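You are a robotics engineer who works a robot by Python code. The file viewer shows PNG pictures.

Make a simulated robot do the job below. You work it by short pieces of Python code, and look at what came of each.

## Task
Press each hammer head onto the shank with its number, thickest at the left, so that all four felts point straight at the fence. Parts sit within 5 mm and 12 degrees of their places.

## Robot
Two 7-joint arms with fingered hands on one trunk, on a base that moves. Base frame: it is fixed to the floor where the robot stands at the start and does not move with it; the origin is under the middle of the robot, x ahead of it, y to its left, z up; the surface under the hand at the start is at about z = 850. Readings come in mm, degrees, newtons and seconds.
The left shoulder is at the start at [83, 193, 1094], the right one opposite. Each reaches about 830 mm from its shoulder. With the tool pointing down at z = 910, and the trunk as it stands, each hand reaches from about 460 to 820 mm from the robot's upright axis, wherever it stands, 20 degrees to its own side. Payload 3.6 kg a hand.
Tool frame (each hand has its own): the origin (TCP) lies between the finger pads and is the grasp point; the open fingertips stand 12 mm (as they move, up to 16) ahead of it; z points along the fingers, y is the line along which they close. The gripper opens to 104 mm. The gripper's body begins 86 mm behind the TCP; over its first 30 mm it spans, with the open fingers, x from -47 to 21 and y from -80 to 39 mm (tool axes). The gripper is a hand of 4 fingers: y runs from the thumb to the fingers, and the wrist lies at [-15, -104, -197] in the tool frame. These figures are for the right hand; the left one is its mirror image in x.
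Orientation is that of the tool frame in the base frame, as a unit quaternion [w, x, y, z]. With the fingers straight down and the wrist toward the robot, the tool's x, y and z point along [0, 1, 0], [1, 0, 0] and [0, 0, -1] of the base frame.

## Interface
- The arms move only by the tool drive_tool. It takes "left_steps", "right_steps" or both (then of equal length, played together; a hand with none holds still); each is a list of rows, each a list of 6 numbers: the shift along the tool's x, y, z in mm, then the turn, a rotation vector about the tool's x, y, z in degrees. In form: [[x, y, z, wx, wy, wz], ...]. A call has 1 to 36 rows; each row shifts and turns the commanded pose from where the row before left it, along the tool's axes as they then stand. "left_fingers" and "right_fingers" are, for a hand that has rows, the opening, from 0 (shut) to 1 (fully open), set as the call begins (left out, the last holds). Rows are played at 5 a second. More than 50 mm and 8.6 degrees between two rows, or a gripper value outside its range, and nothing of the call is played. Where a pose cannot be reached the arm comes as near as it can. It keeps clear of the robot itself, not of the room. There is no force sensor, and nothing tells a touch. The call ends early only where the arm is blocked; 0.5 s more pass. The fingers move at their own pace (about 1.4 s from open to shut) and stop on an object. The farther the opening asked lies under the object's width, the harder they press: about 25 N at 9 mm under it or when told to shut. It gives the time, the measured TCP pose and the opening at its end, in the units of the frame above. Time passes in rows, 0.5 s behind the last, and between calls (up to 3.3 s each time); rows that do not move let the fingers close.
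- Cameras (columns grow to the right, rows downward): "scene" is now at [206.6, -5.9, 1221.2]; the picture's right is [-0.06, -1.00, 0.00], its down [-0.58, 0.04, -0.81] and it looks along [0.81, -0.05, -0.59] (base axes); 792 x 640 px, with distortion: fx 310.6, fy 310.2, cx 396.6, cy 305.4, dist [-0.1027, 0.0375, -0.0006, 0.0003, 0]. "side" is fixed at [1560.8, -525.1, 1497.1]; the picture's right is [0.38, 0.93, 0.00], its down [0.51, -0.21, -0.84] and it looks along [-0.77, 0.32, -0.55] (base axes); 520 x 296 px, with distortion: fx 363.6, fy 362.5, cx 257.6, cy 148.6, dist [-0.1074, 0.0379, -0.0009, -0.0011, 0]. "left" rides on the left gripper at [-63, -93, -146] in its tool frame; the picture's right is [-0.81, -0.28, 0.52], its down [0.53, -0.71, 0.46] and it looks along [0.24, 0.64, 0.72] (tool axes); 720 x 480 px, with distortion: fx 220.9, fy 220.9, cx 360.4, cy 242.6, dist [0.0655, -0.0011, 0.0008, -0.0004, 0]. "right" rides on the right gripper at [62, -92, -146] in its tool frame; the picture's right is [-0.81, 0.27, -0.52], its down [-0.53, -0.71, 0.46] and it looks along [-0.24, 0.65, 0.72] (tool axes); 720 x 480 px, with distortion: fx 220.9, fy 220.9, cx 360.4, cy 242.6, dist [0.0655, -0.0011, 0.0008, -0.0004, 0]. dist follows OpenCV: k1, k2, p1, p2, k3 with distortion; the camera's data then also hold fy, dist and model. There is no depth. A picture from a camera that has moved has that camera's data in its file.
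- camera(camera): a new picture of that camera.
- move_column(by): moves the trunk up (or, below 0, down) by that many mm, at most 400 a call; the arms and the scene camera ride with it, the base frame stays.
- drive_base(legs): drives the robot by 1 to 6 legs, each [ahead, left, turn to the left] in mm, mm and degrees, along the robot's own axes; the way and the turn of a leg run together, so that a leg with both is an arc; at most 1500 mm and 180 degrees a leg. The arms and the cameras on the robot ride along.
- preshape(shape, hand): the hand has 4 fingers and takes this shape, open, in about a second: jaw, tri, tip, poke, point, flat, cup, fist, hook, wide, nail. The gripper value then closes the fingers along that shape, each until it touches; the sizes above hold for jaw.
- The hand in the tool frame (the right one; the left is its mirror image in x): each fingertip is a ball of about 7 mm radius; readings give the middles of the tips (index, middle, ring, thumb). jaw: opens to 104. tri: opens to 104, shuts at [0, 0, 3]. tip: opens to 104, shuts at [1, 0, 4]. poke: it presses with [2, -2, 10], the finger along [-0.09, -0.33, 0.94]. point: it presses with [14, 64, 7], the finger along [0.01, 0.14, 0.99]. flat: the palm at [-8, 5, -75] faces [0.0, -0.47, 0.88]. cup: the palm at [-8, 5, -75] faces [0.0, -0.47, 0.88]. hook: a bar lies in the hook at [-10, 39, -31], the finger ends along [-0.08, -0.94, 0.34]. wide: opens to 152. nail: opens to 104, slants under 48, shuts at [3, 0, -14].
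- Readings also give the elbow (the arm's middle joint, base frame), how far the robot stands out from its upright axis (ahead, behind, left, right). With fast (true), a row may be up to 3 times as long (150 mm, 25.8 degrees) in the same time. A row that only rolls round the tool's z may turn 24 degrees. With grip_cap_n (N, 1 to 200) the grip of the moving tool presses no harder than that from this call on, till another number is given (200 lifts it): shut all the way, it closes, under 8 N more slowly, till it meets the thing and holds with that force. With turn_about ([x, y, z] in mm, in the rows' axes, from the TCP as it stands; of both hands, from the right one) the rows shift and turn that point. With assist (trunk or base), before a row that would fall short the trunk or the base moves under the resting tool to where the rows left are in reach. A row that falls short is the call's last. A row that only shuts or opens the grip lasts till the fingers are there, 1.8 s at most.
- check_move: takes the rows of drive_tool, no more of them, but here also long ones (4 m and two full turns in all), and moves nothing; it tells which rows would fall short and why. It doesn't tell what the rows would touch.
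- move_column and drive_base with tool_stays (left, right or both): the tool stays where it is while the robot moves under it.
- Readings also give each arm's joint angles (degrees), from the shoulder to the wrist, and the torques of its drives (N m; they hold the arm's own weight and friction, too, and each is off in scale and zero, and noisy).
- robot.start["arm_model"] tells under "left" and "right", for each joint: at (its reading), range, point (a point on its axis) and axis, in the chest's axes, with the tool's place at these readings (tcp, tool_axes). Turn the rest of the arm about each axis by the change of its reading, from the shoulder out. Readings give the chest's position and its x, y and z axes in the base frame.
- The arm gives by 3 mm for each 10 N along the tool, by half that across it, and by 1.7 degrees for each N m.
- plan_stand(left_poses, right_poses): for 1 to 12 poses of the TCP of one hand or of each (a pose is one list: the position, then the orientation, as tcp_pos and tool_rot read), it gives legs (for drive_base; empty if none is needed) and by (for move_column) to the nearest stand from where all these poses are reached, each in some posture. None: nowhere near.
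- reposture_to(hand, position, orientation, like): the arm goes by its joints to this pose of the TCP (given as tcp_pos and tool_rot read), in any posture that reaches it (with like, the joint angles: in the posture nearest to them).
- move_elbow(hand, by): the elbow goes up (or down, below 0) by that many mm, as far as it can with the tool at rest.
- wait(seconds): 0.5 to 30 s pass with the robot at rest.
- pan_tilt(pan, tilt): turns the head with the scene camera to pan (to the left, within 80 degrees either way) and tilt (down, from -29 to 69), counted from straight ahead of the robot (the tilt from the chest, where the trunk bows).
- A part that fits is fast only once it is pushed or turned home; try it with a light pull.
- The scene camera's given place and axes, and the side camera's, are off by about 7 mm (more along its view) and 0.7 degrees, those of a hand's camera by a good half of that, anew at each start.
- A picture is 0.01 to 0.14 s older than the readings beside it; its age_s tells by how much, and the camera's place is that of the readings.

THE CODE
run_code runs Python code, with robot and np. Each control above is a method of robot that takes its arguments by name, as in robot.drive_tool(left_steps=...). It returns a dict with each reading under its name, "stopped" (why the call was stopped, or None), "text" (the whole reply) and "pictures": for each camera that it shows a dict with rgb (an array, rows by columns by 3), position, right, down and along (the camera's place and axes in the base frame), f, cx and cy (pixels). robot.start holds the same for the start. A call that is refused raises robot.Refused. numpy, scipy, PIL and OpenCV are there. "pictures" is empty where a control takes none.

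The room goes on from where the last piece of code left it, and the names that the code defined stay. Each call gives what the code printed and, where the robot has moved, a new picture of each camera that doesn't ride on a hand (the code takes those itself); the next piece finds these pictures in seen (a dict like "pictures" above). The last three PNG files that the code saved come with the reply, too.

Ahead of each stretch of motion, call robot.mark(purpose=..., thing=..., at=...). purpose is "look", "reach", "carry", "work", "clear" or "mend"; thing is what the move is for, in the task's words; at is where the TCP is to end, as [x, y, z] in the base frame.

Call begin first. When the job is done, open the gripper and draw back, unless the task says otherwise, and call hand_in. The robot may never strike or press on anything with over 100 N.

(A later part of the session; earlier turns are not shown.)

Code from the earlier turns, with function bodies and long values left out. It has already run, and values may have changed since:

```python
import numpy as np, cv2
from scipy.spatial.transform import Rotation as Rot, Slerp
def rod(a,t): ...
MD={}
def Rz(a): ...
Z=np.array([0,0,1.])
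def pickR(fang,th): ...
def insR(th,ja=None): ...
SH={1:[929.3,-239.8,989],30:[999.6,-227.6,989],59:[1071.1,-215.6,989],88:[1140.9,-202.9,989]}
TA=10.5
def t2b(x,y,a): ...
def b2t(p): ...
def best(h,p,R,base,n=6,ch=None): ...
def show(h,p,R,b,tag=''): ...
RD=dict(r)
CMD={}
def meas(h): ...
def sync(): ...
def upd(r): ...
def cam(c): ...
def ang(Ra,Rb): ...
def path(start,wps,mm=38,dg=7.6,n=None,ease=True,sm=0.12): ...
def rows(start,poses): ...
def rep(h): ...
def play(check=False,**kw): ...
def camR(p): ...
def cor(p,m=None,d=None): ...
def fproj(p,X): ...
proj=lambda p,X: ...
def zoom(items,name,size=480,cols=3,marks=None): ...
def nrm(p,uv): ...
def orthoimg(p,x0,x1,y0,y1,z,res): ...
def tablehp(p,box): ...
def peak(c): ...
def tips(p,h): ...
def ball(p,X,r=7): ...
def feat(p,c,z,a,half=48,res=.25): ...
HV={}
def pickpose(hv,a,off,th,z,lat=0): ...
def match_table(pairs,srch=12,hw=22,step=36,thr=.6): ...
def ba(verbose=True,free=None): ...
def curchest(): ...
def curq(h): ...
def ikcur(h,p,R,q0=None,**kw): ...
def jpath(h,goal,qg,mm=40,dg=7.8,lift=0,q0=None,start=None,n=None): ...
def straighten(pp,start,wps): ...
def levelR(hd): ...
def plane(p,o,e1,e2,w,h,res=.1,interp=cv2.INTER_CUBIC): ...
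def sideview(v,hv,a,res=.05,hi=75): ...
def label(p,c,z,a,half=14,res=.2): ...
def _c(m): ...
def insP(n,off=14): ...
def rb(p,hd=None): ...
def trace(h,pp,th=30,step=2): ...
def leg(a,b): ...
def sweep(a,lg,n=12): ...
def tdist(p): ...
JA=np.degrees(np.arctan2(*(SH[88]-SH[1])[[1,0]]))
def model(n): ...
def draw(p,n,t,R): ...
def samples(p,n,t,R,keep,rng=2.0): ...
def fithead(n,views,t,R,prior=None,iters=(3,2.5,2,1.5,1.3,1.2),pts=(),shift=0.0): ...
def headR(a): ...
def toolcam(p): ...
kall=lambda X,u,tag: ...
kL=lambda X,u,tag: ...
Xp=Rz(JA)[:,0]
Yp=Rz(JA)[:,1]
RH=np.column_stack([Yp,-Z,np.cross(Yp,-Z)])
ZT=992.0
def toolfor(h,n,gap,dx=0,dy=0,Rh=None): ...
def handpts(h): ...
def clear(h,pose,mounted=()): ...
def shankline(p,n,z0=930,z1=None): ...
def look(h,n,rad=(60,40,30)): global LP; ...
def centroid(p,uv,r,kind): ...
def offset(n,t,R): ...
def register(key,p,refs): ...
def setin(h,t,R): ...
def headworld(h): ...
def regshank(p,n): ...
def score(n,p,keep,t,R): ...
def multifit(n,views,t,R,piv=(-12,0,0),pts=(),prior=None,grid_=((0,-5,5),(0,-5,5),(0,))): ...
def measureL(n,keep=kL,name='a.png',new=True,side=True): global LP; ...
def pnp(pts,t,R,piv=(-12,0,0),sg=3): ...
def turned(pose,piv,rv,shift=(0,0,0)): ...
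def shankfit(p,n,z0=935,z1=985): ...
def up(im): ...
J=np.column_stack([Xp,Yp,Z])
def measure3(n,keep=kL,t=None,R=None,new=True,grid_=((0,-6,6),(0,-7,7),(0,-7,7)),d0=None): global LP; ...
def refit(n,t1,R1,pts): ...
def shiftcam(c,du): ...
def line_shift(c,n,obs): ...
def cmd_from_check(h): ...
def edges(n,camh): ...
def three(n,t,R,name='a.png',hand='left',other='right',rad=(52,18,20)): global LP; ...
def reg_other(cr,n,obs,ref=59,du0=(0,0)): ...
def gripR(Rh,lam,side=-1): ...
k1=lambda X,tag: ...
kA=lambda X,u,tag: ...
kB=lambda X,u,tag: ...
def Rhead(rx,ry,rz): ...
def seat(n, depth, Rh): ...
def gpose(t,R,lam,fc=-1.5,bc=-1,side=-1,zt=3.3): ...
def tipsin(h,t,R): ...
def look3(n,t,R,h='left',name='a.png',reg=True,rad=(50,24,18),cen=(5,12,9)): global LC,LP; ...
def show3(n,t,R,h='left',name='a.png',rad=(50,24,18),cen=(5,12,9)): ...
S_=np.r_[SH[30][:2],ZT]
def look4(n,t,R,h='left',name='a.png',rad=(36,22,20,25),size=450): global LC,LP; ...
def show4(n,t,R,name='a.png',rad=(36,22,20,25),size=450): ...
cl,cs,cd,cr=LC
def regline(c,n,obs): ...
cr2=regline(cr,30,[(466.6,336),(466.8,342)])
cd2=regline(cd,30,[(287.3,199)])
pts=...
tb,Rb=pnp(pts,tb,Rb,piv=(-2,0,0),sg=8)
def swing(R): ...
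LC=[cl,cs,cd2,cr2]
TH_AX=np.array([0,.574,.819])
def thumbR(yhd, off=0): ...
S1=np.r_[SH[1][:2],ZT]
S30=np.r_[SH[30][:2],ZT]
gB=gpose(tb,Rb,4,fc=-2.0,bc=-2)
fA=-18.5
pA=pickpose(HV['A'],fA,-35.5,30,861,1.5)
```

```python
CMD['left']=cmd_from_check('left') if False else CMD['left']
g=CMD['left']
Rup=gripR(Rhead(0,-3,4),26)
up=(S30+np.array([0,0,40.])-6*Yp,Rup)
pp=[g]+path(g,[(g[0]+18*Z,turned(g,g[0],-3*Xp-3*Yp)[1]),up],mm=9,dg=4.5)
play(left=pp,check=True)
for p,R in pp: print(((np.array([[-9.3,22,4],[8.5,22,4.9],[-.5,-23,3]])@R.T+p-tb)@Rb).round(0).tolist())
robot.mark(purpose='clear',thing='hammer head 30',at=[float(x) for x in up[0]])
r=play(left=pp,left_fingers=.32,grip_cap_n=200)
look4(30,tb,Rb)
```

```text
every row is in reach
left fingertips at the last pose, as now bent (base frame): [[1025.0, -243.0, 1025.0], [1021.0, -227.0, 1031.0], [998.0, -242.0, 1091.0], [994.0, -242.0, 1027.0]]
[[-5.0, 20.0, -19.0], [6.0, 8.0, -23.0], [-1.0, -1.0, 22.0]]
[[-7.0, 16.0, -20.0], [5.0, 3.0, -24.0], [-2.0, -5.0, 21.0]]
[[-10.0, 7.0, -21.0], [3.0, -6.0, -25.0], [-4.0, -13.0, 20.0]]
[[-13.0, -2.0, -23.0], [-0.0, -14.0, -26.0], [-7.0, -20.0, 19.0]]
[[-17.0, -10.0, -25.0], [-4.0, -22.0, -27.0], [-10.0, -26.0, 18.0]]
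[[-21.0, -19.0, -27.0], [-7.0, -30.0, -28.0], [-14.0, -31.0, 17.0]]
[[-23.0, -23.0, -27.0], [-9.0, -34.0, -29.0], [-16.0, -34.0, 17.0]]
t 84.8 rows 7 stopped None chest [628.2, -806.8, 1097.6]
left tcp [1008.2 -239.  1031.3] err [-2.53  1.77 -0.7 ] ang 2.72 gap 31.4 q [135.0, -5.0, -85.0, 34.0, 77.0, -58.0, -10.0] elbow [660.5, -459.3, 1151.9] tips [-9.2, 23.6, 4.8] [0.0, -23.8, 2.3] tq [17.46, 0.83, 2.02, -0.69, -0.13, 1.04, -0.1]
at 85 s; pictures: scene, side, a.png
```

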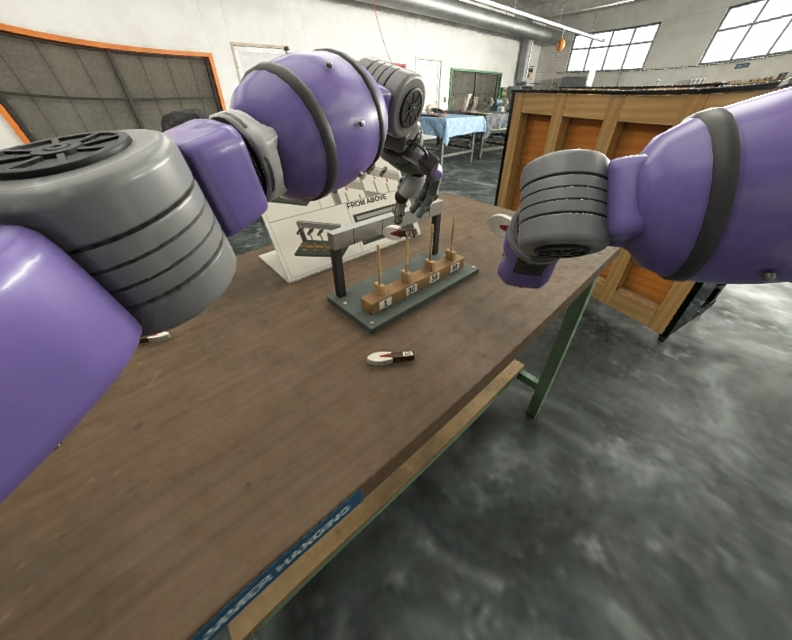

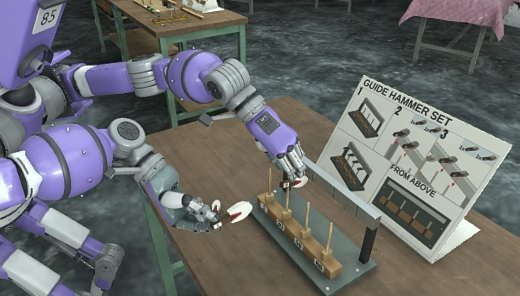

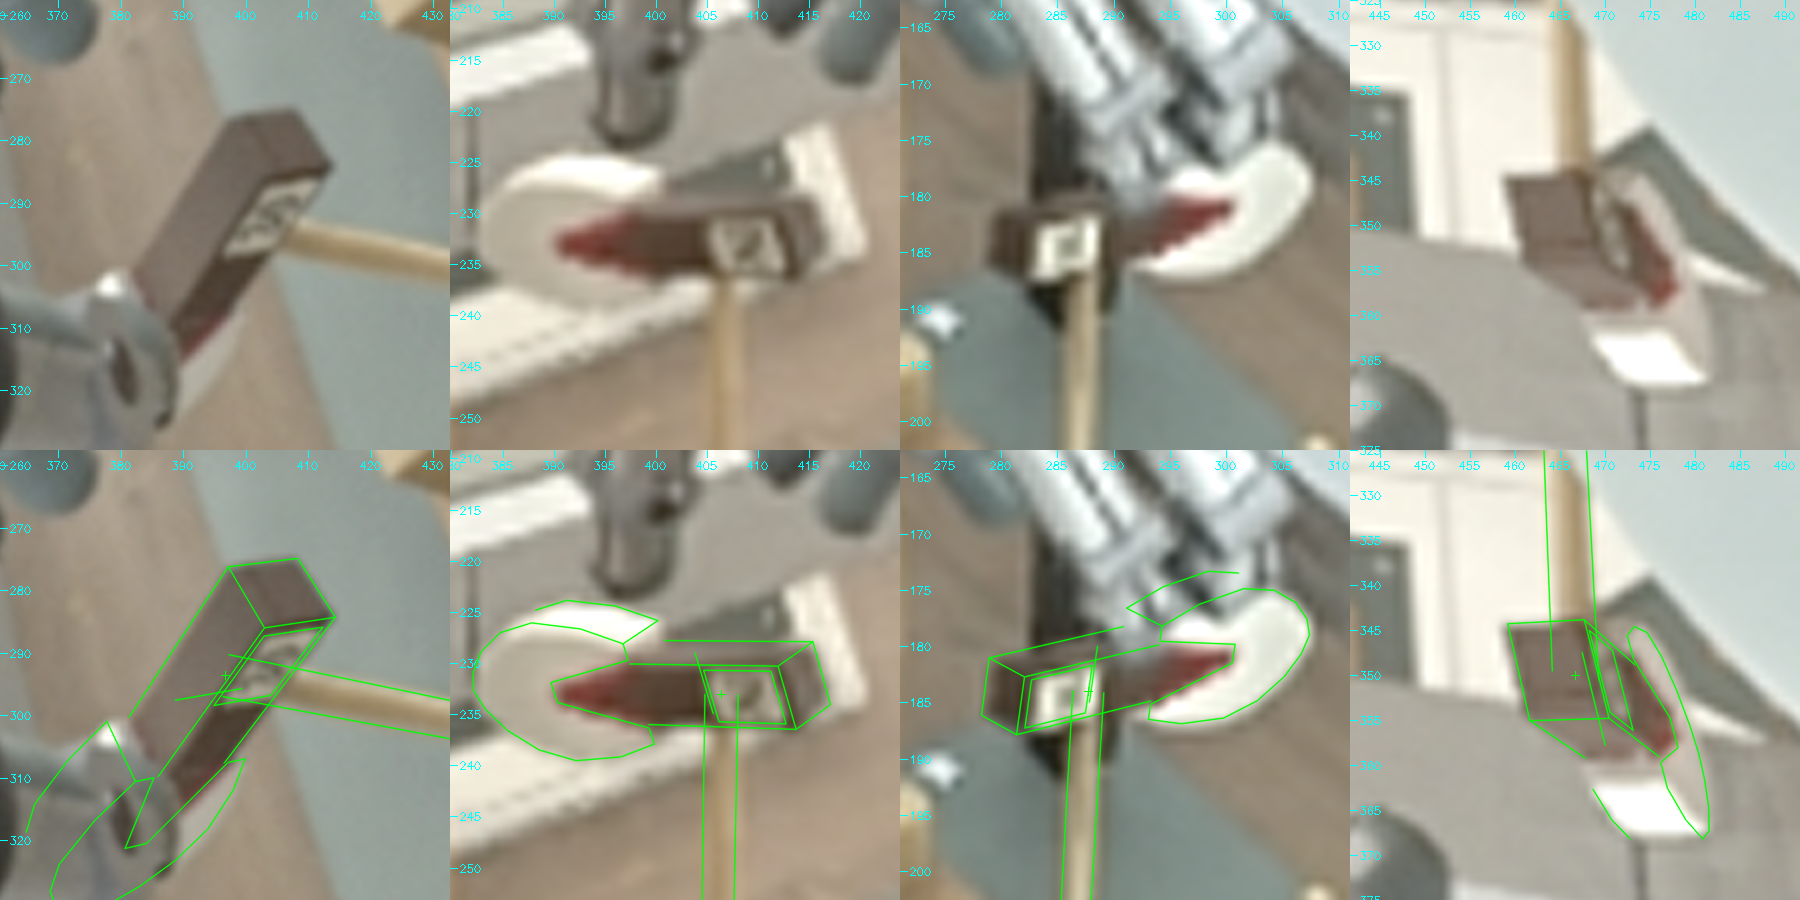

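```python
LC30=LC
b0=RD['robot x, y, heading'];b1=t2b(260,-317,50);lg=leg(b0,b1);print(lg,[round(tdist(p)) for p in sweep(b0,lg,6)])
robot.mark(purpose='mend',thing='hammer head 30',at=[float(x) for x in meas('left')[0]])
r=upd(robot.drive_base(legs=[lg],tool_stays='both'))
print(r['text']);sync()
print(b2t(RD['robot x, y, heading']),RD['robot x, y, heading'][2]-TA)
look4(30,tb,Rb);print(LP[0].get('d'),LP[1].get('d'))
```

```text
[99.43841137717492, -121.72025373983287, -0.7999999999999972] [316, 316, 316, 316, 317, 317]
time: 88.6
left_tcp_pos: [1010.3, -238.7, 1029.7]
left_tool_rot: [-0.139, 0.595, 0.777, 0.152]
left_finger_gap: 31.4
left_shape: tri
left_fingertips: [[-9.2, 23.6, 4.8], [7.9, 23.8, 4.4], [25.1, -6.7, -55.3], [0.0, -23.8, 2.3]]
left_joint angles: [137.3, 33.2, -87.1, 91.4, 71.3, -64.6, 10.8]
left_joint torques: [14.76, -1.77, 4.86, -1.54, -0.22, 0.86, -0.08]
left_elbow: [628.4, -364.5, 1153.1]
right_tcp_pos: [1101.7, -424.2, 1034.8]
right_tool_rot: [-0.648, 0.649, -0.281, 0.284]
right_finger_gap: 8.1
right_shape: tip
right_fingertips: [[2.0, 11.2, 3.8], [-9.9, -2.1, -58.7], [-25.4, -4.1, -66.3], [2.3, -9.9, 1.8]]
right_joint angles: [152.4, 26.2, -107.1, 128.1, 61.2, -96.1, -62.1]
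right_joint torques: [11.83, 0.67, 5.64, -0.81, -0.81, -0.45, 0.07]
right_elbow: [1188.1, -688.9, 1218.8]
trunk travel left (down, up): [-316.0, 220.0]
robot x, y, heading: [750.9, -834.2, 60.6]
stands out: [692.0, 281.0, 405.0, 371.0]
chest position: [783.9, -776.3, 1096.6]
chest axes: [[0.4116, 0.7258, -0.5512], [-0.8698, 0.4934, 0.0001], [0.2721, 0.4794, 0.8343]]
head pan, tilt: [-3.6, 35.9]
[ 260.48 -313.21    0.  ] 50.1
[-0.15  0.76  0.    0.    0.    0.  ] [ 1.12 -0.16  0.    0.    0.    0.  ]
at 89 s; pictures: scene, side, a.png
```

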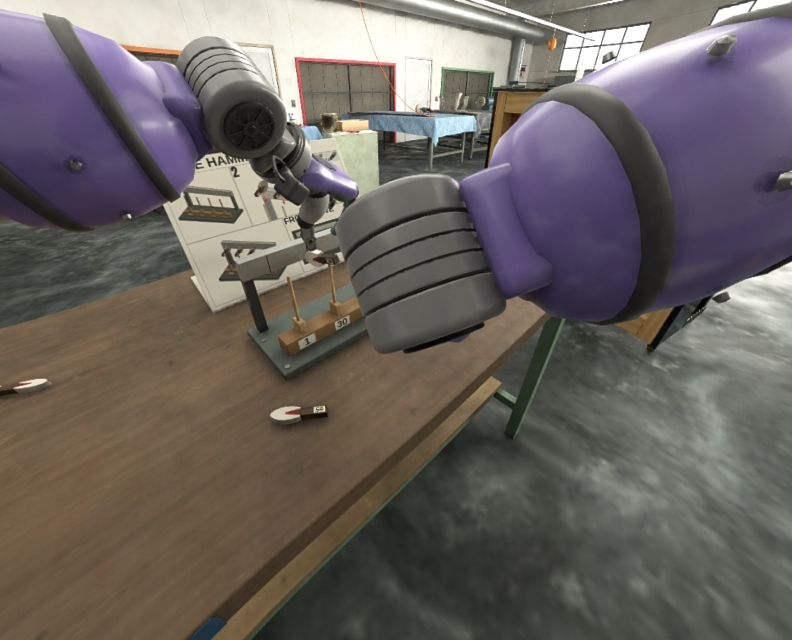

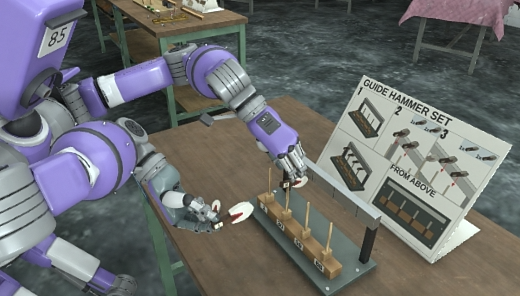

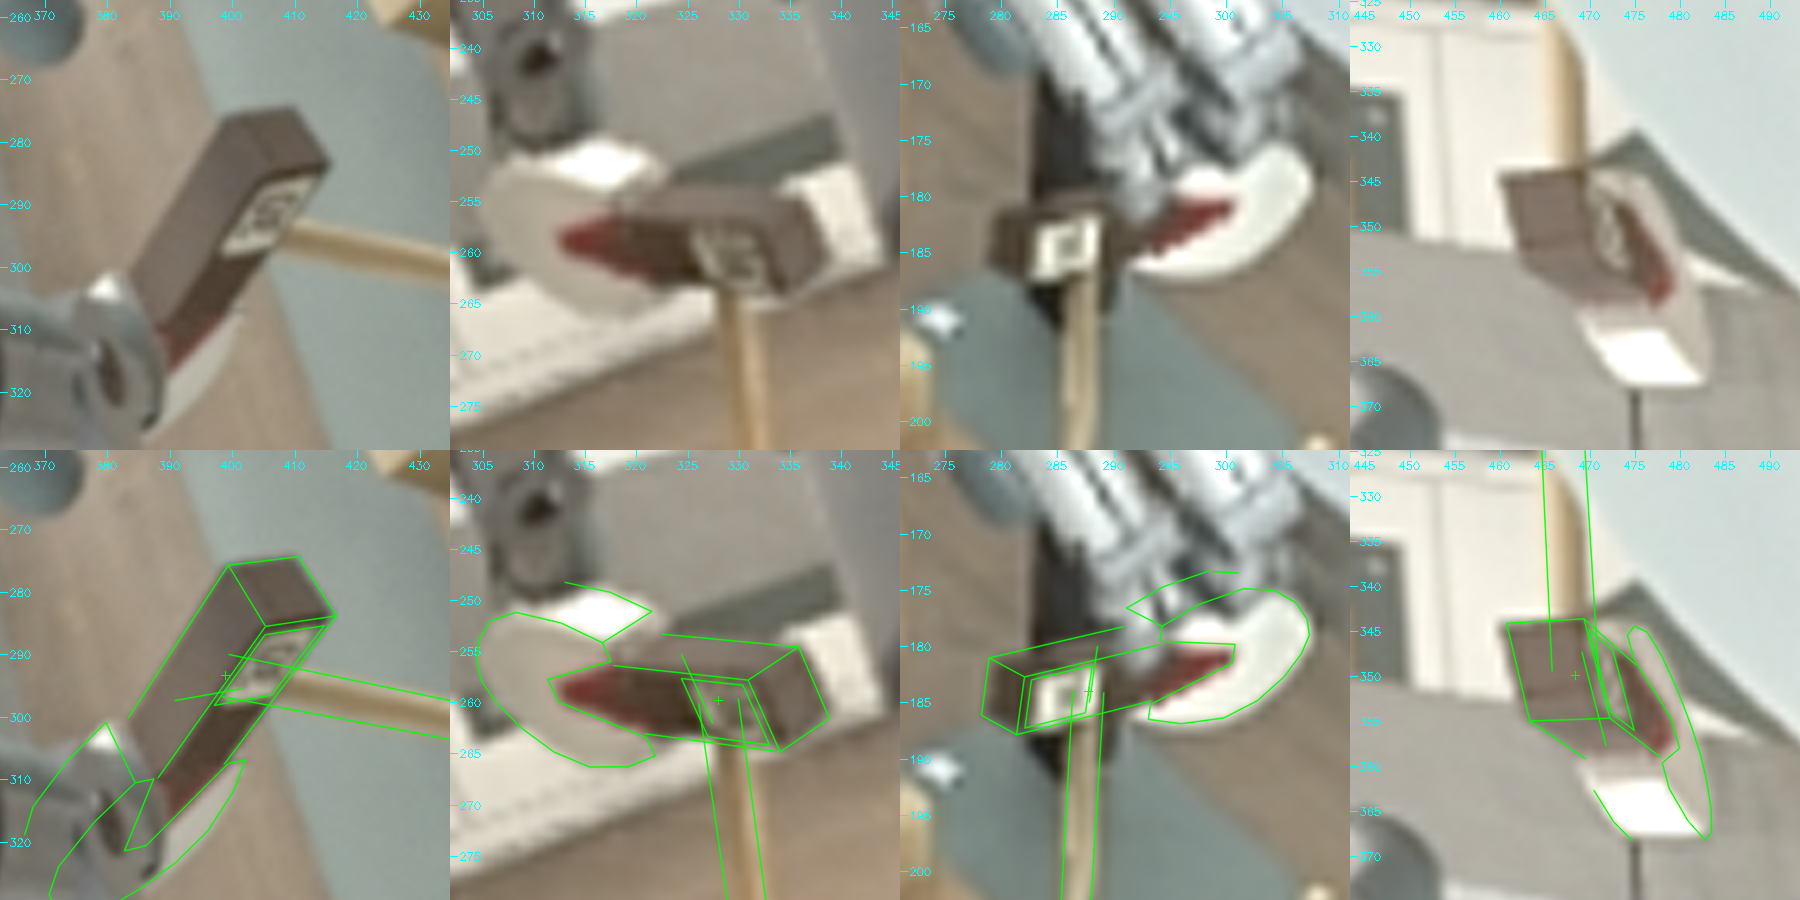

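```python
print(cmd_from_check('left')[0]-CMD['left'][0])
kA=lambda X,u,tag: X[0]<12.5 and tag in('wood','woodfar')
kB=lambda X,u,tag: tag!='label'
kC=lambda X,u,tag: tag!='label' and (X[1]>-8 or X[0]>35)
t1,R1=fithead(30,[(LC[0],kA),(LC30[0],kA),(LC[1],kB),(LC30[1],kB),(LC[2],kC),(LC[3],kB)],tb,Rb,iters=(1.8,1.5,1.2),shift=.6)
offset(30,t1,R1);print('shank top in head frame',R1.T@(S_-t1),swing(R1))
show4(30,t1,R1)
```

```text
[-1.01  0.81  1.62]
 fit n [68, 67, 74, 71, 46, 58] rms 0.47 sd [0.18 0.32 0.32 0.3  0.56 0.28] shift [ 0.    0.    0.44  0.22  0.33 -0.38  0.12 -0.07  0.1  -0.01 -0.2   0.02]
mouth dX -0.40 dY 1.71 gap -4.66 | rot about X -14.8 Y -10.2 Z 6.6
shank top in head frame [-2.9   2.06 -0.9 ] (np.float64(17.959390673181083), np.float64(6.663311985238167), array([14.16, 11.05,  0.  ]))
at 89 s; pictures: scene, side, a.png
```

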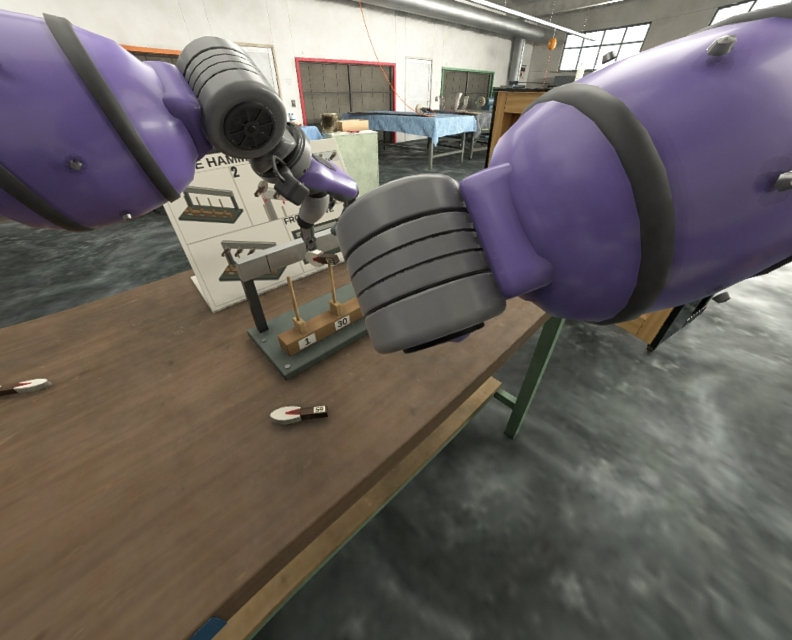

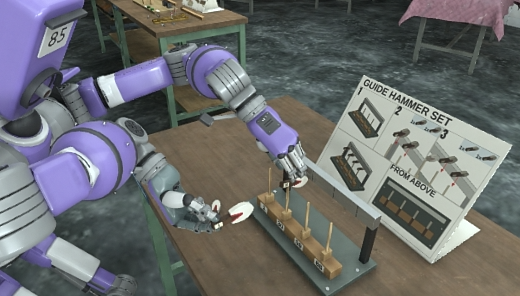

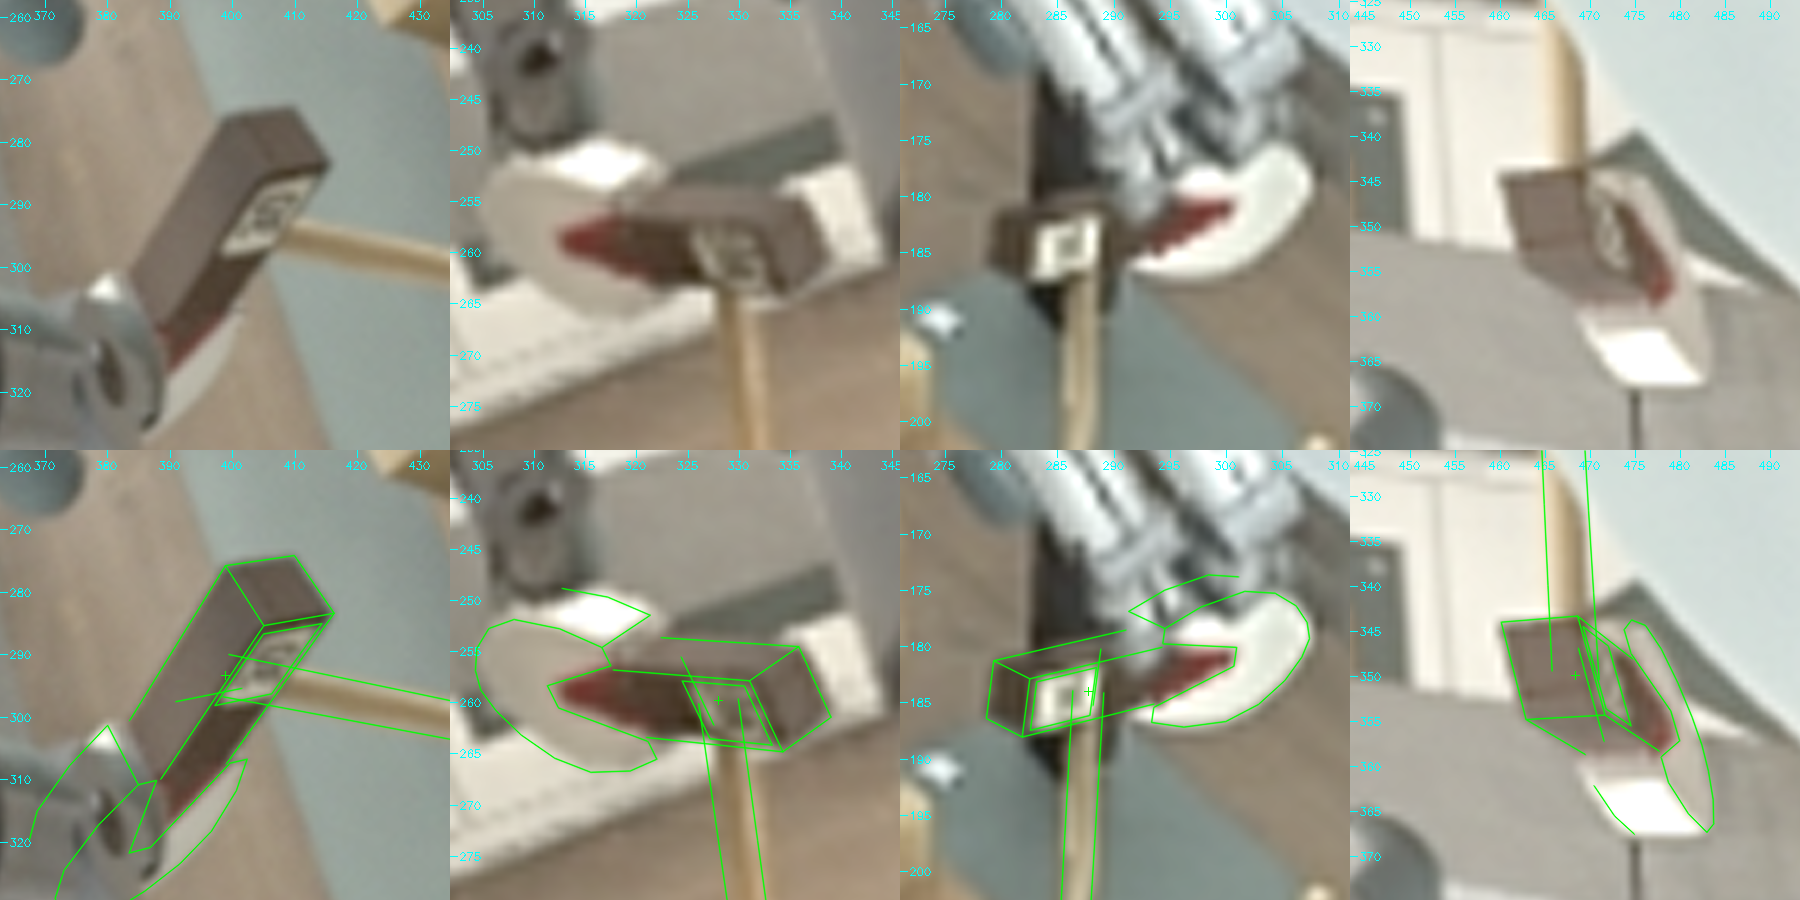

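```python
CMD['left']=(CMD['left'][0]*.3+.7*cmd_from_check('left')[0],CMD['left'][1])
g=gpose(t1,R1,3,fc=-2.0,bc=-2.2,zt=3.6)
pre=(g[0]-g[1][:,2]*17,g[1])
pp=path(CMD['left'],[pre,g],mm=8,dg=7)
for p,R in pp: print(((np.array([[-9.3,19,4],[8.5,19,4.9],[-.5,-20,3]])@R.T+p-t1)@R1).round(0).tolist())
play(left=pp,check=True);trace('left',pp,step=4)
robot.mark(purpose='reach',thing='hammer head 30',at=[float(x) for x in g[0]])
r=play(left=pp,left_fingers=.24)
print(RD['left_fingertips']);print(tipsin('left',t1,R1))
look4(30,t1,R1);print(LP[0].get('d'))
```

```text
[[-21.0, -23.0, -23.0], [-6.0, -32.0, -25.0], [-13.0, -32.0, 15.0]]
[[-20.0, -22.0, -22.0], [-4.0, -29.0, -24.0], [-11.0, -30.0, 16.0]]
[[-18.0, -21.0, -22.0], [-1.0, -27.0, -23.0], [-9.0, -27.0, 17.0]]
[[-16.0, -20.0, -21.0], [1.0, -24.0, -21.0], [-7.0, -25.0, 18.0]]
[[-14.0, -19.0, -20.0], [3.0, -21.0, -20.0], [-5.0, -22.0, 19.0]]
[[-13.0, -17.0, -19.0], [5.0, -18.0, -19.0], [-4.0, -19.0, 20.0]]
[[-12.0, -12.0, -19.0], [6.0, -12.0, -19.0], [-3.0, -13.0, 20.0]]
[[-11.0, -5.0, -19.0], [6.0, -5.0, -19.0], [-3.0, -6.0, 20.0]]
[[-11.0, -1.0, -19.0], [7.0, -1.0, -19.0], [-3.0, -3.0, 20.0]]
every row is in reach
left fingertips at the last pose, as now bent (base frame): [[1032.0, -234.0, 1001.0], [1028.0, -218.0, 998.0], [981.0, -203.0, 1046.0], [985.0, -241.0, 993.0]]
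[1009. -237. 1029.] tip [1026. -283.  972.] cam [ 938. -367. 1137.] wr [ 907. -319. 1211.] [127.  32. -72.  90.  67. -72.   7.] 0.0 [ 637. -355. 1112.]
[1004. -232. 1019.] tip [1029. -295.  988.] cam [ 911. -312. 1155.] wr [ 869. -239. 1196.] [119.  33. -60.  78.  85. -70.  -0.] 0.0 [ 631. -354. 1077.]
[1007. -233.  999.] tip [1033. -300.  977.] cam [ 906. -297. 1138.] wr [ 863. -221. 1169.] [114.  32. -56.  75.  88. -70.  -2.] 0.0 [ 632. -355. 1055.]
[1007. -233.  999.] tip [1033. -300.  977.] cam [ 906. -297. 1138.] wr [ 863. -221. 1169.] [113.  32. -55.  75.  87. -70.  -2.] 0.0 [ 634. -355. 1053.]
t 90.7 rows 9 stopped None chest [783.7, -776.5, 1096.6]
left tcp [1005.9 -233.  1000. ] err [-0.86 -0.1   0.86] ang 0.29 gap 24.1 q [124.0, 36.0, -74.0, 75.0, 100.0, -60.0, -3.0] elbow [616.0, -352.9, 1092.7] tips [-7.3, 20.0, 3.6] [0.7, -20.3, 3.3] tq [15.33, -0.46, 4.71, -0.03, 0.34, 1.18, -0.08]
[[-7.3, 20.0, 3.6], [9.0, 19.5, 4.4], [25.0, -6.7, -56.2], [0.7, -20.3, 3.3]]
[[ -9.41  -2.85 -19.29]
 [  6.91  -2.96 -18.83]
 [ 19.55 -64.28   7.52]
 [ -1.36  -3.48  20.99]]
[-0.37  0.24  0.    0.    0.    0.  ]
at 91 s; pictures: scene, side, a.png
```

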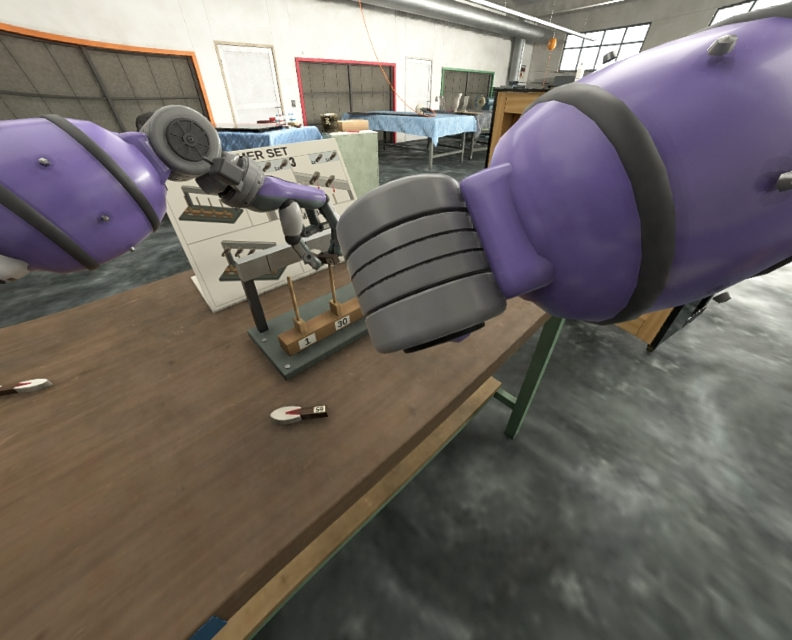

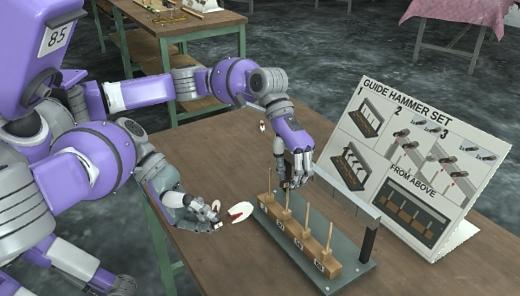

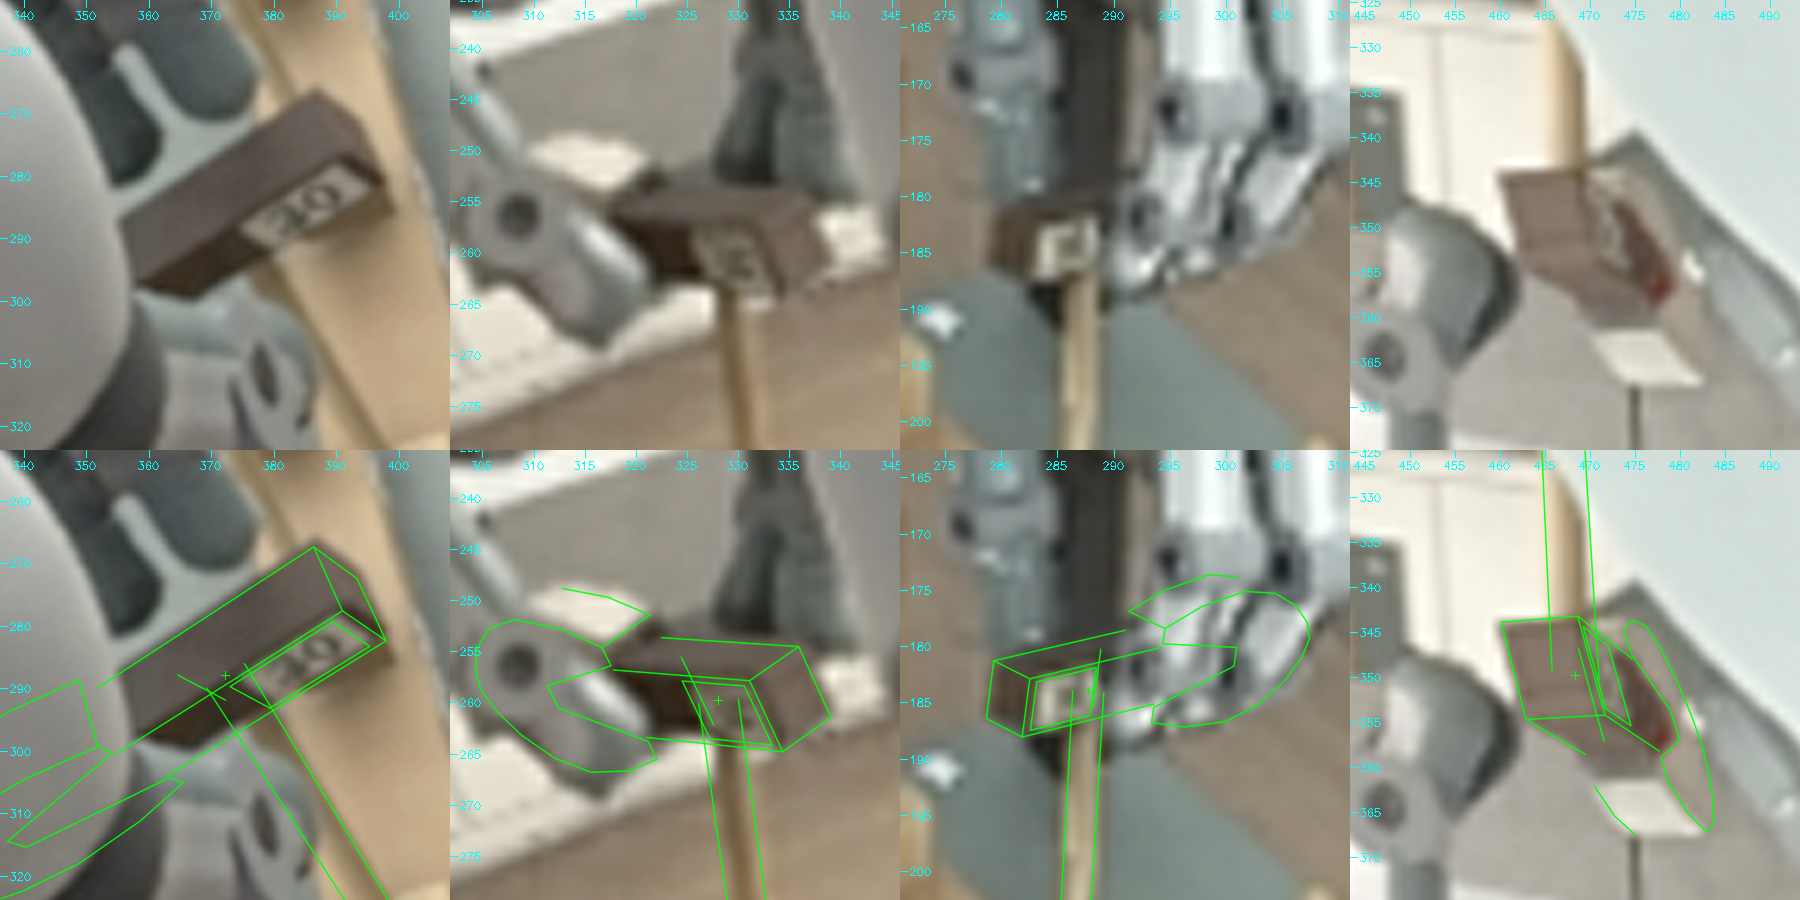

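```python
g=CMD['left'];g1=(g[0]+g[1]@[0,.6,.7],g[1])
piv=S_-1.0*Z
rv=np.degrees(Rot.from_matrix(RH@R1.T).as_rotvec());print(rv@J)
g2=turned(g1,piv,rv,shift=-0.8*Z)
pp=[g1,g1,g1]+path(g1,[g2],mm=3,dg=3.5)
robot.mark(purpose='work',thing='hammer head 30',at=[float(x) for x in g2[0]])
r=play(left=pp,left_fingers=0.0)
tS=seat(30,4.7,RH)
print(RD['left_fingertips']);print(tipsin('left',tS,RH))
look4(30,tS,RH);print(LP[0].get('d'))
```

```text
[14.78 10.22 -6.61]
t 93.8 rows 10 stopped None chest [784.3, -778.3, 1098.6]
left tcp [1009.7 -233.9 1000.1] err [0.31 0.52 1.79] ang 0.38 gap 5.0 q [130.0, 30.0, -80.0, 73.0, 93.0, -67.0, -7.0] elbow [650.6, -359.3, 1123.5] tips [-8.0, 9.9, 3.7] [-0.4, -8.2, 1.2] tq [13.65, -0.79, 3.85, -0.12, 0.36, 0.41, -0.16]
[[-8.0, 9.9, 3.7], [5.8, 9.4, 4.3], [24.8, -3.9, -65.5], [-0.4, -8.2, 1.2]]
[[ -9.09  -2.64 -10.2 ]
 [  4.72  -2.81  -9.62]
 [ 19.74 -73.58   3.63]
 [ -1.73  -5.59   7.94]]
[ 0.17 -0.32  0.    0.    0.    0.  ]
at 94 s; pictures: scene, side, a.png
```

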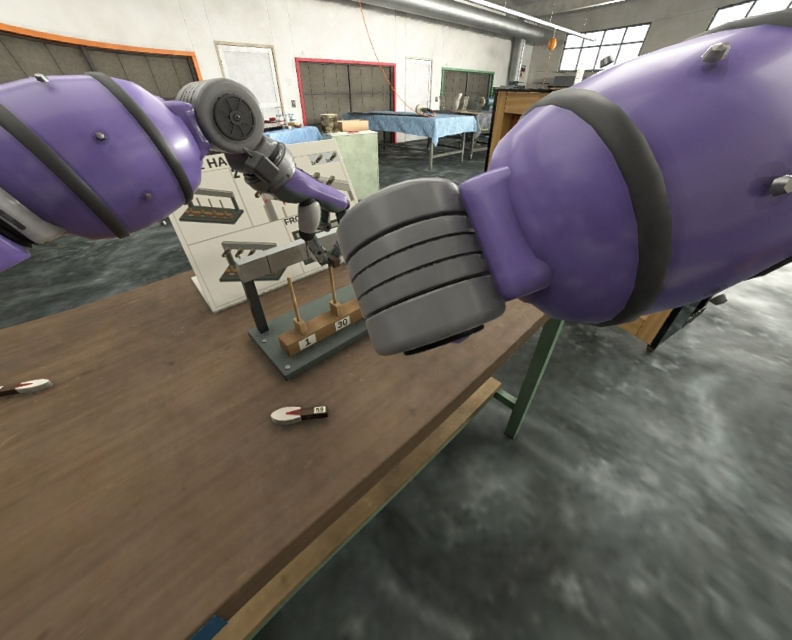

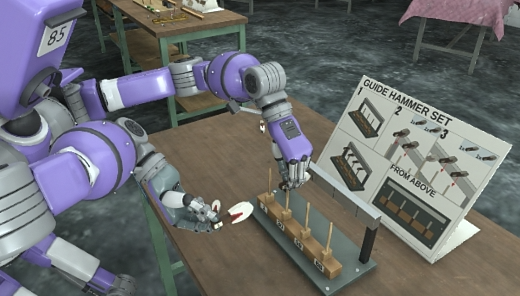

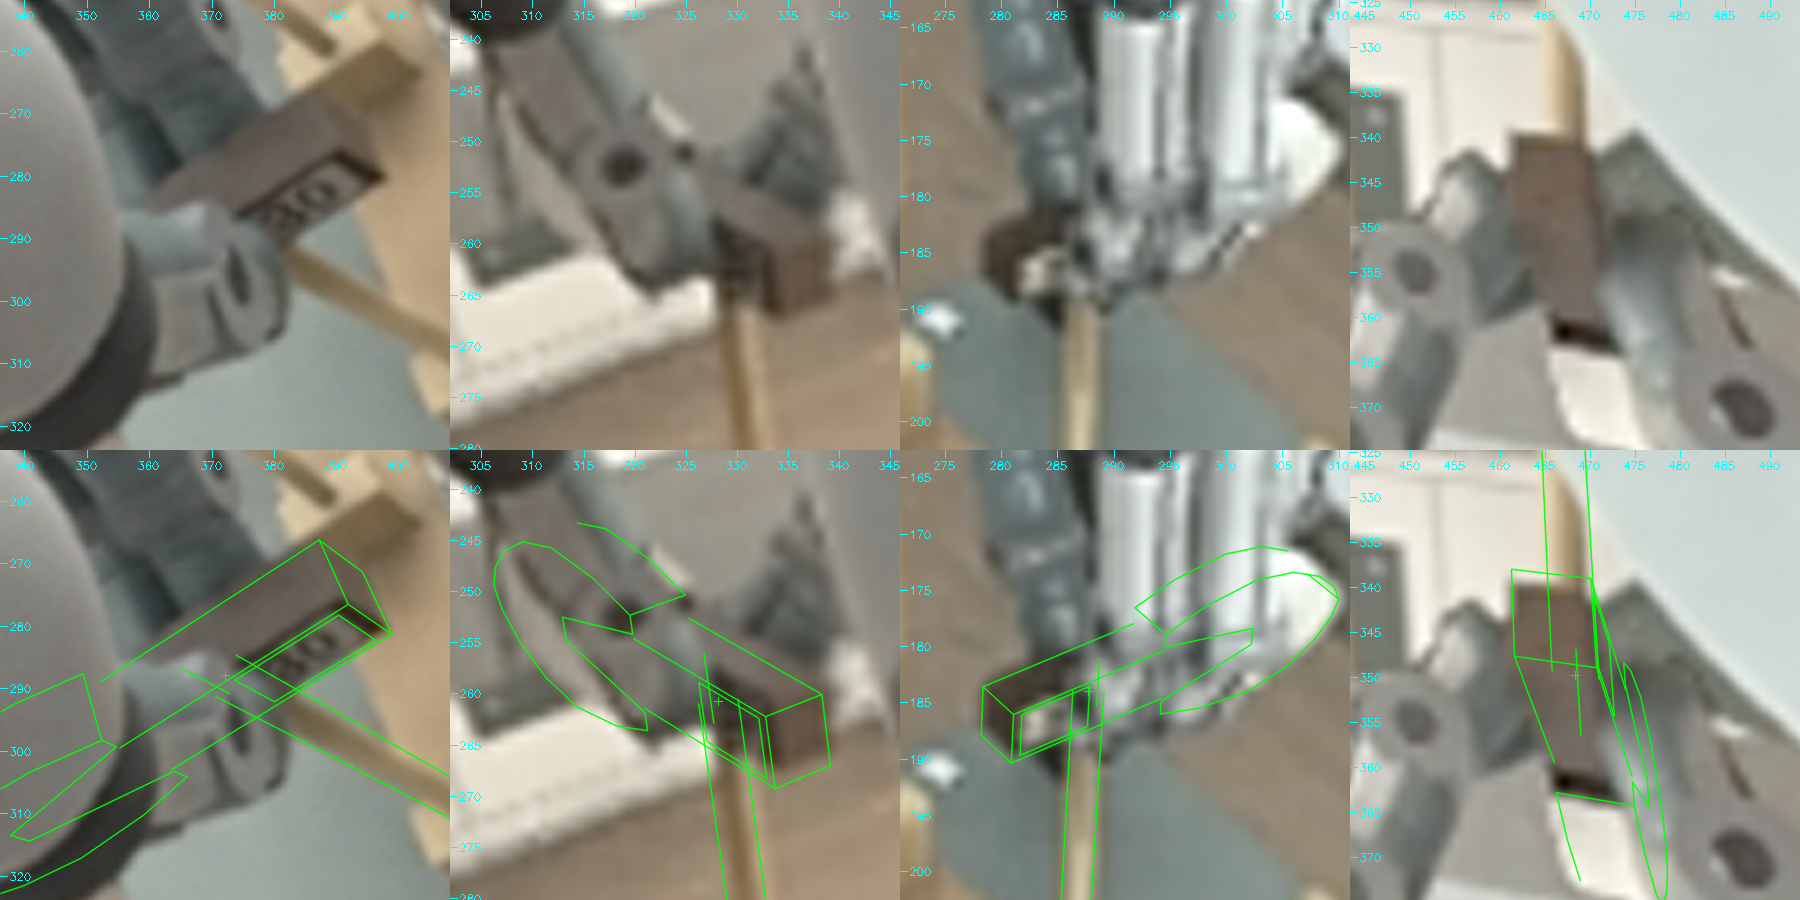

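```python
G30=CMD['left'];LCs=[LC]
g=CMD['left'];g3=(g[0]-4*Z,g[1])
robot.mark(purpose='work',thing='hammer head 30',at=[float(x) for x in g3[0]])
r=play(left=path(g,[g3],n=3,ease=False))
print(RD['left_fingertips']);print(tipsin('left',tS,RH))
look4(30,tS,RH);print(LP[0].get('d'));LCs.append(LC)
```

```text
t 94.9 rows 3 stopped None chest [784.1, -778.5, 1098.6]
left tcp [1009.9 -234.1  997.7] err [0.51 0.32 3.39] ang 0.21 gap 6.6 q [130.0, 30.0, -80.0, 73.0, 93.0, -67.0, -7.0] elbow [650.6, -359.7, 1124.6] tips [-7.3, 12.0, 4.3] [-3.0, -8.5, 2.1] tq [12.41, -0.95, 2.38, -0.26, 0.21, -0.12, -0.12]
[[-7.3, 12.0, 4.3], [13.3, 6.7, 3.0], [24.8, -3.9, -65.5], [-3.0, -8.5, 2.1]]
[[ -8.62   0.26 -12.45]
 [ 11.87  -2.13  -7.09]
 [ 19.64 -71.13   3.68]
 [ -4.5   -2.12   8.07]]
[ 0.12 -0.23  0.    0.    0.    0.  ]
at 95 s; pictures: scene, side, a.png
```

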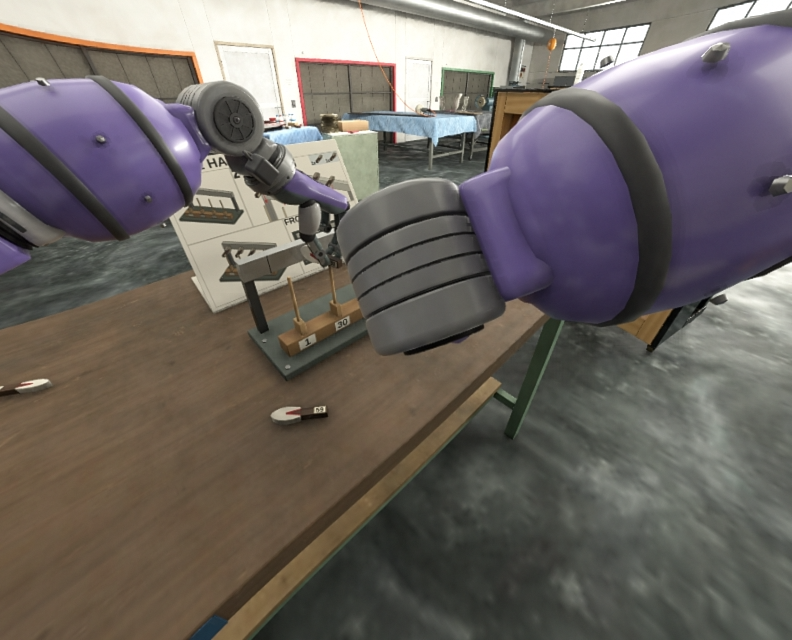

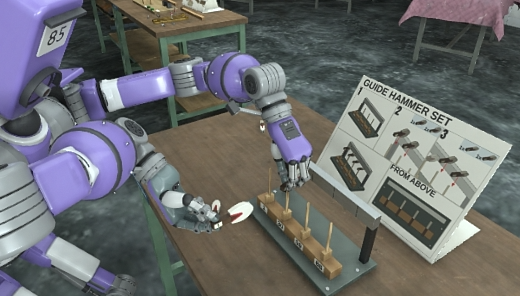

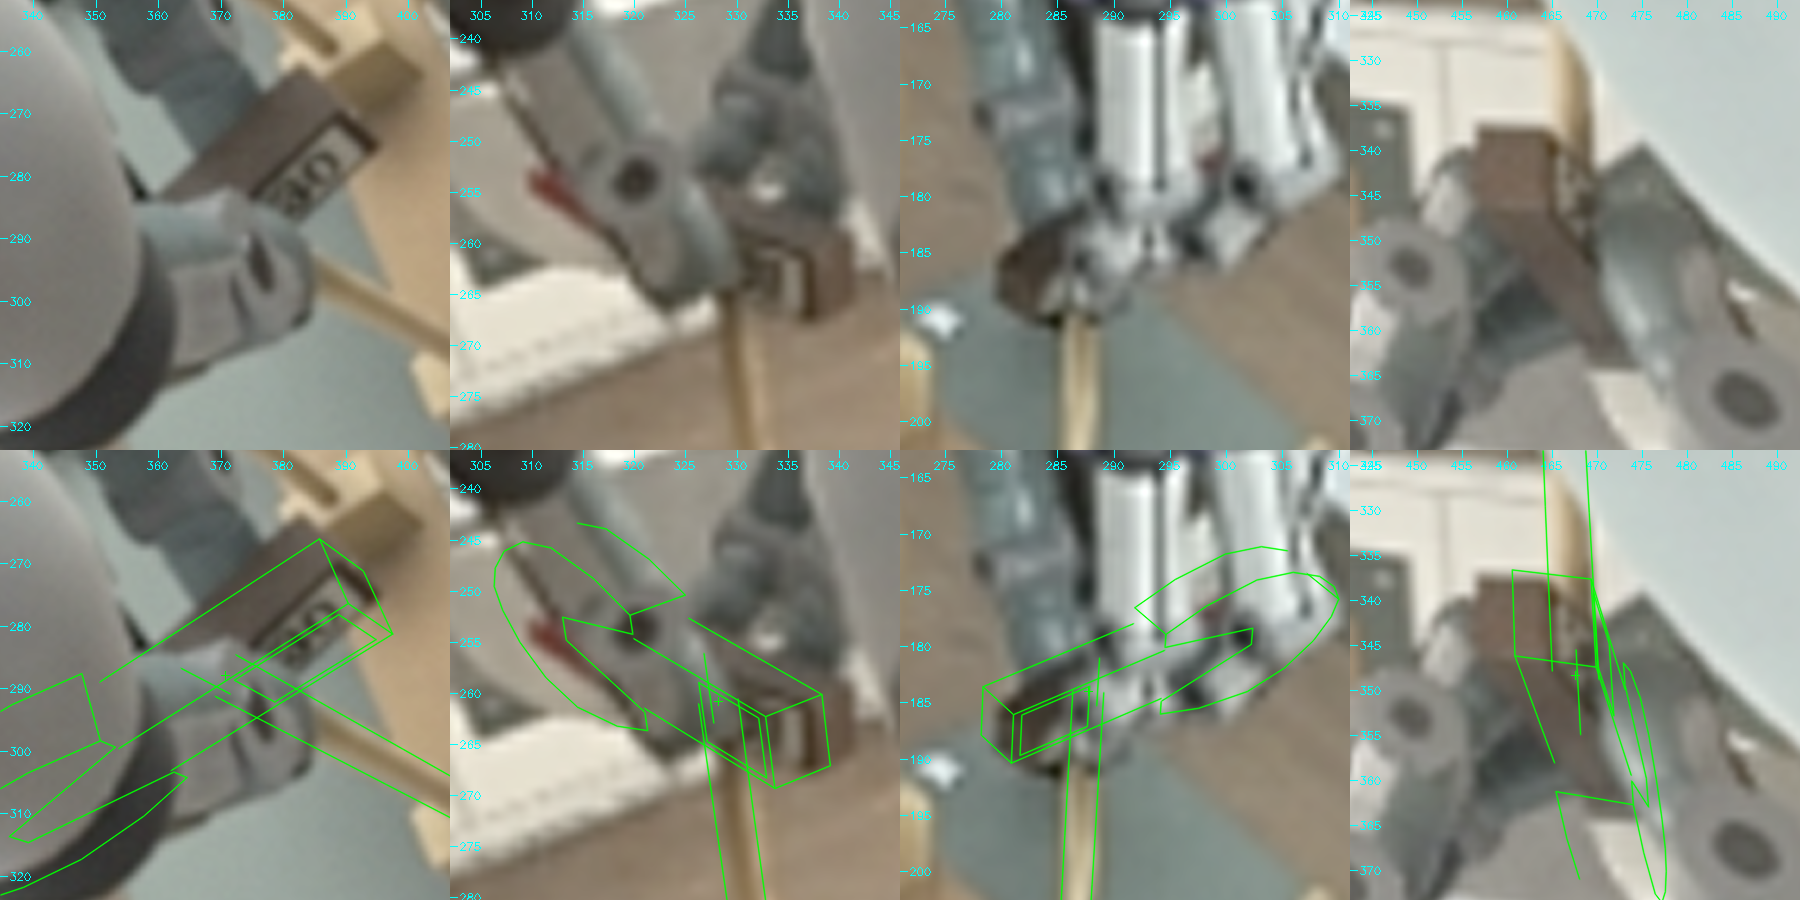

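```python
g=CMD['left'];g4=(g[0]+4.3*Z,g[1])
robot.mark(purpose='mend',thing='hammer head 30',at=[float(x) for x in g4[0]])
r=play(left=path(g,[g4],n=2,ease=False),grip_cap_n=8)
print(RD['left_fingertips']);print(tipsin('left',tS,RH))
look4(30,tS,RH);print(LP[0].get('d'));LCs.append(LC)
```

```text
t 95.8 rows 2 stopped None chest [784.4, -778.2, 1098.6]
left tcp [1009.1 -234.7  998.5] err [-0.29 -0.28 -0.11] ang 0.18 gap 7.5 q [130.0, 30.0, -80.0, 73.0, 93.0, -67.0, -7.0] elbow [646.9, -357.4, 1125.5] tips [-9.1, 11.2, 4.1] [0.3, -10.2, 0.8] tq [15.45, -0.74, 4.47, -0.68, 0.03, 0.71, -0.15]
[[-9.1, 11.2, 4.1], [10.3, 9.7, 4.1], [24.8, -3.9, -65.5], [0.3, -10.2, 0.8]]
[[-10.87  -0.61 -10.75]
 [  8.5   -1.66  -9.2 ]
 [ 19.18 -71.95   4.39]
 [ -1.72  -4.42  10.68]]
[ 0.24 -0.43  0.    0.    0.    0.  ]
at 96 s; pictures: scene, side, a.png
```

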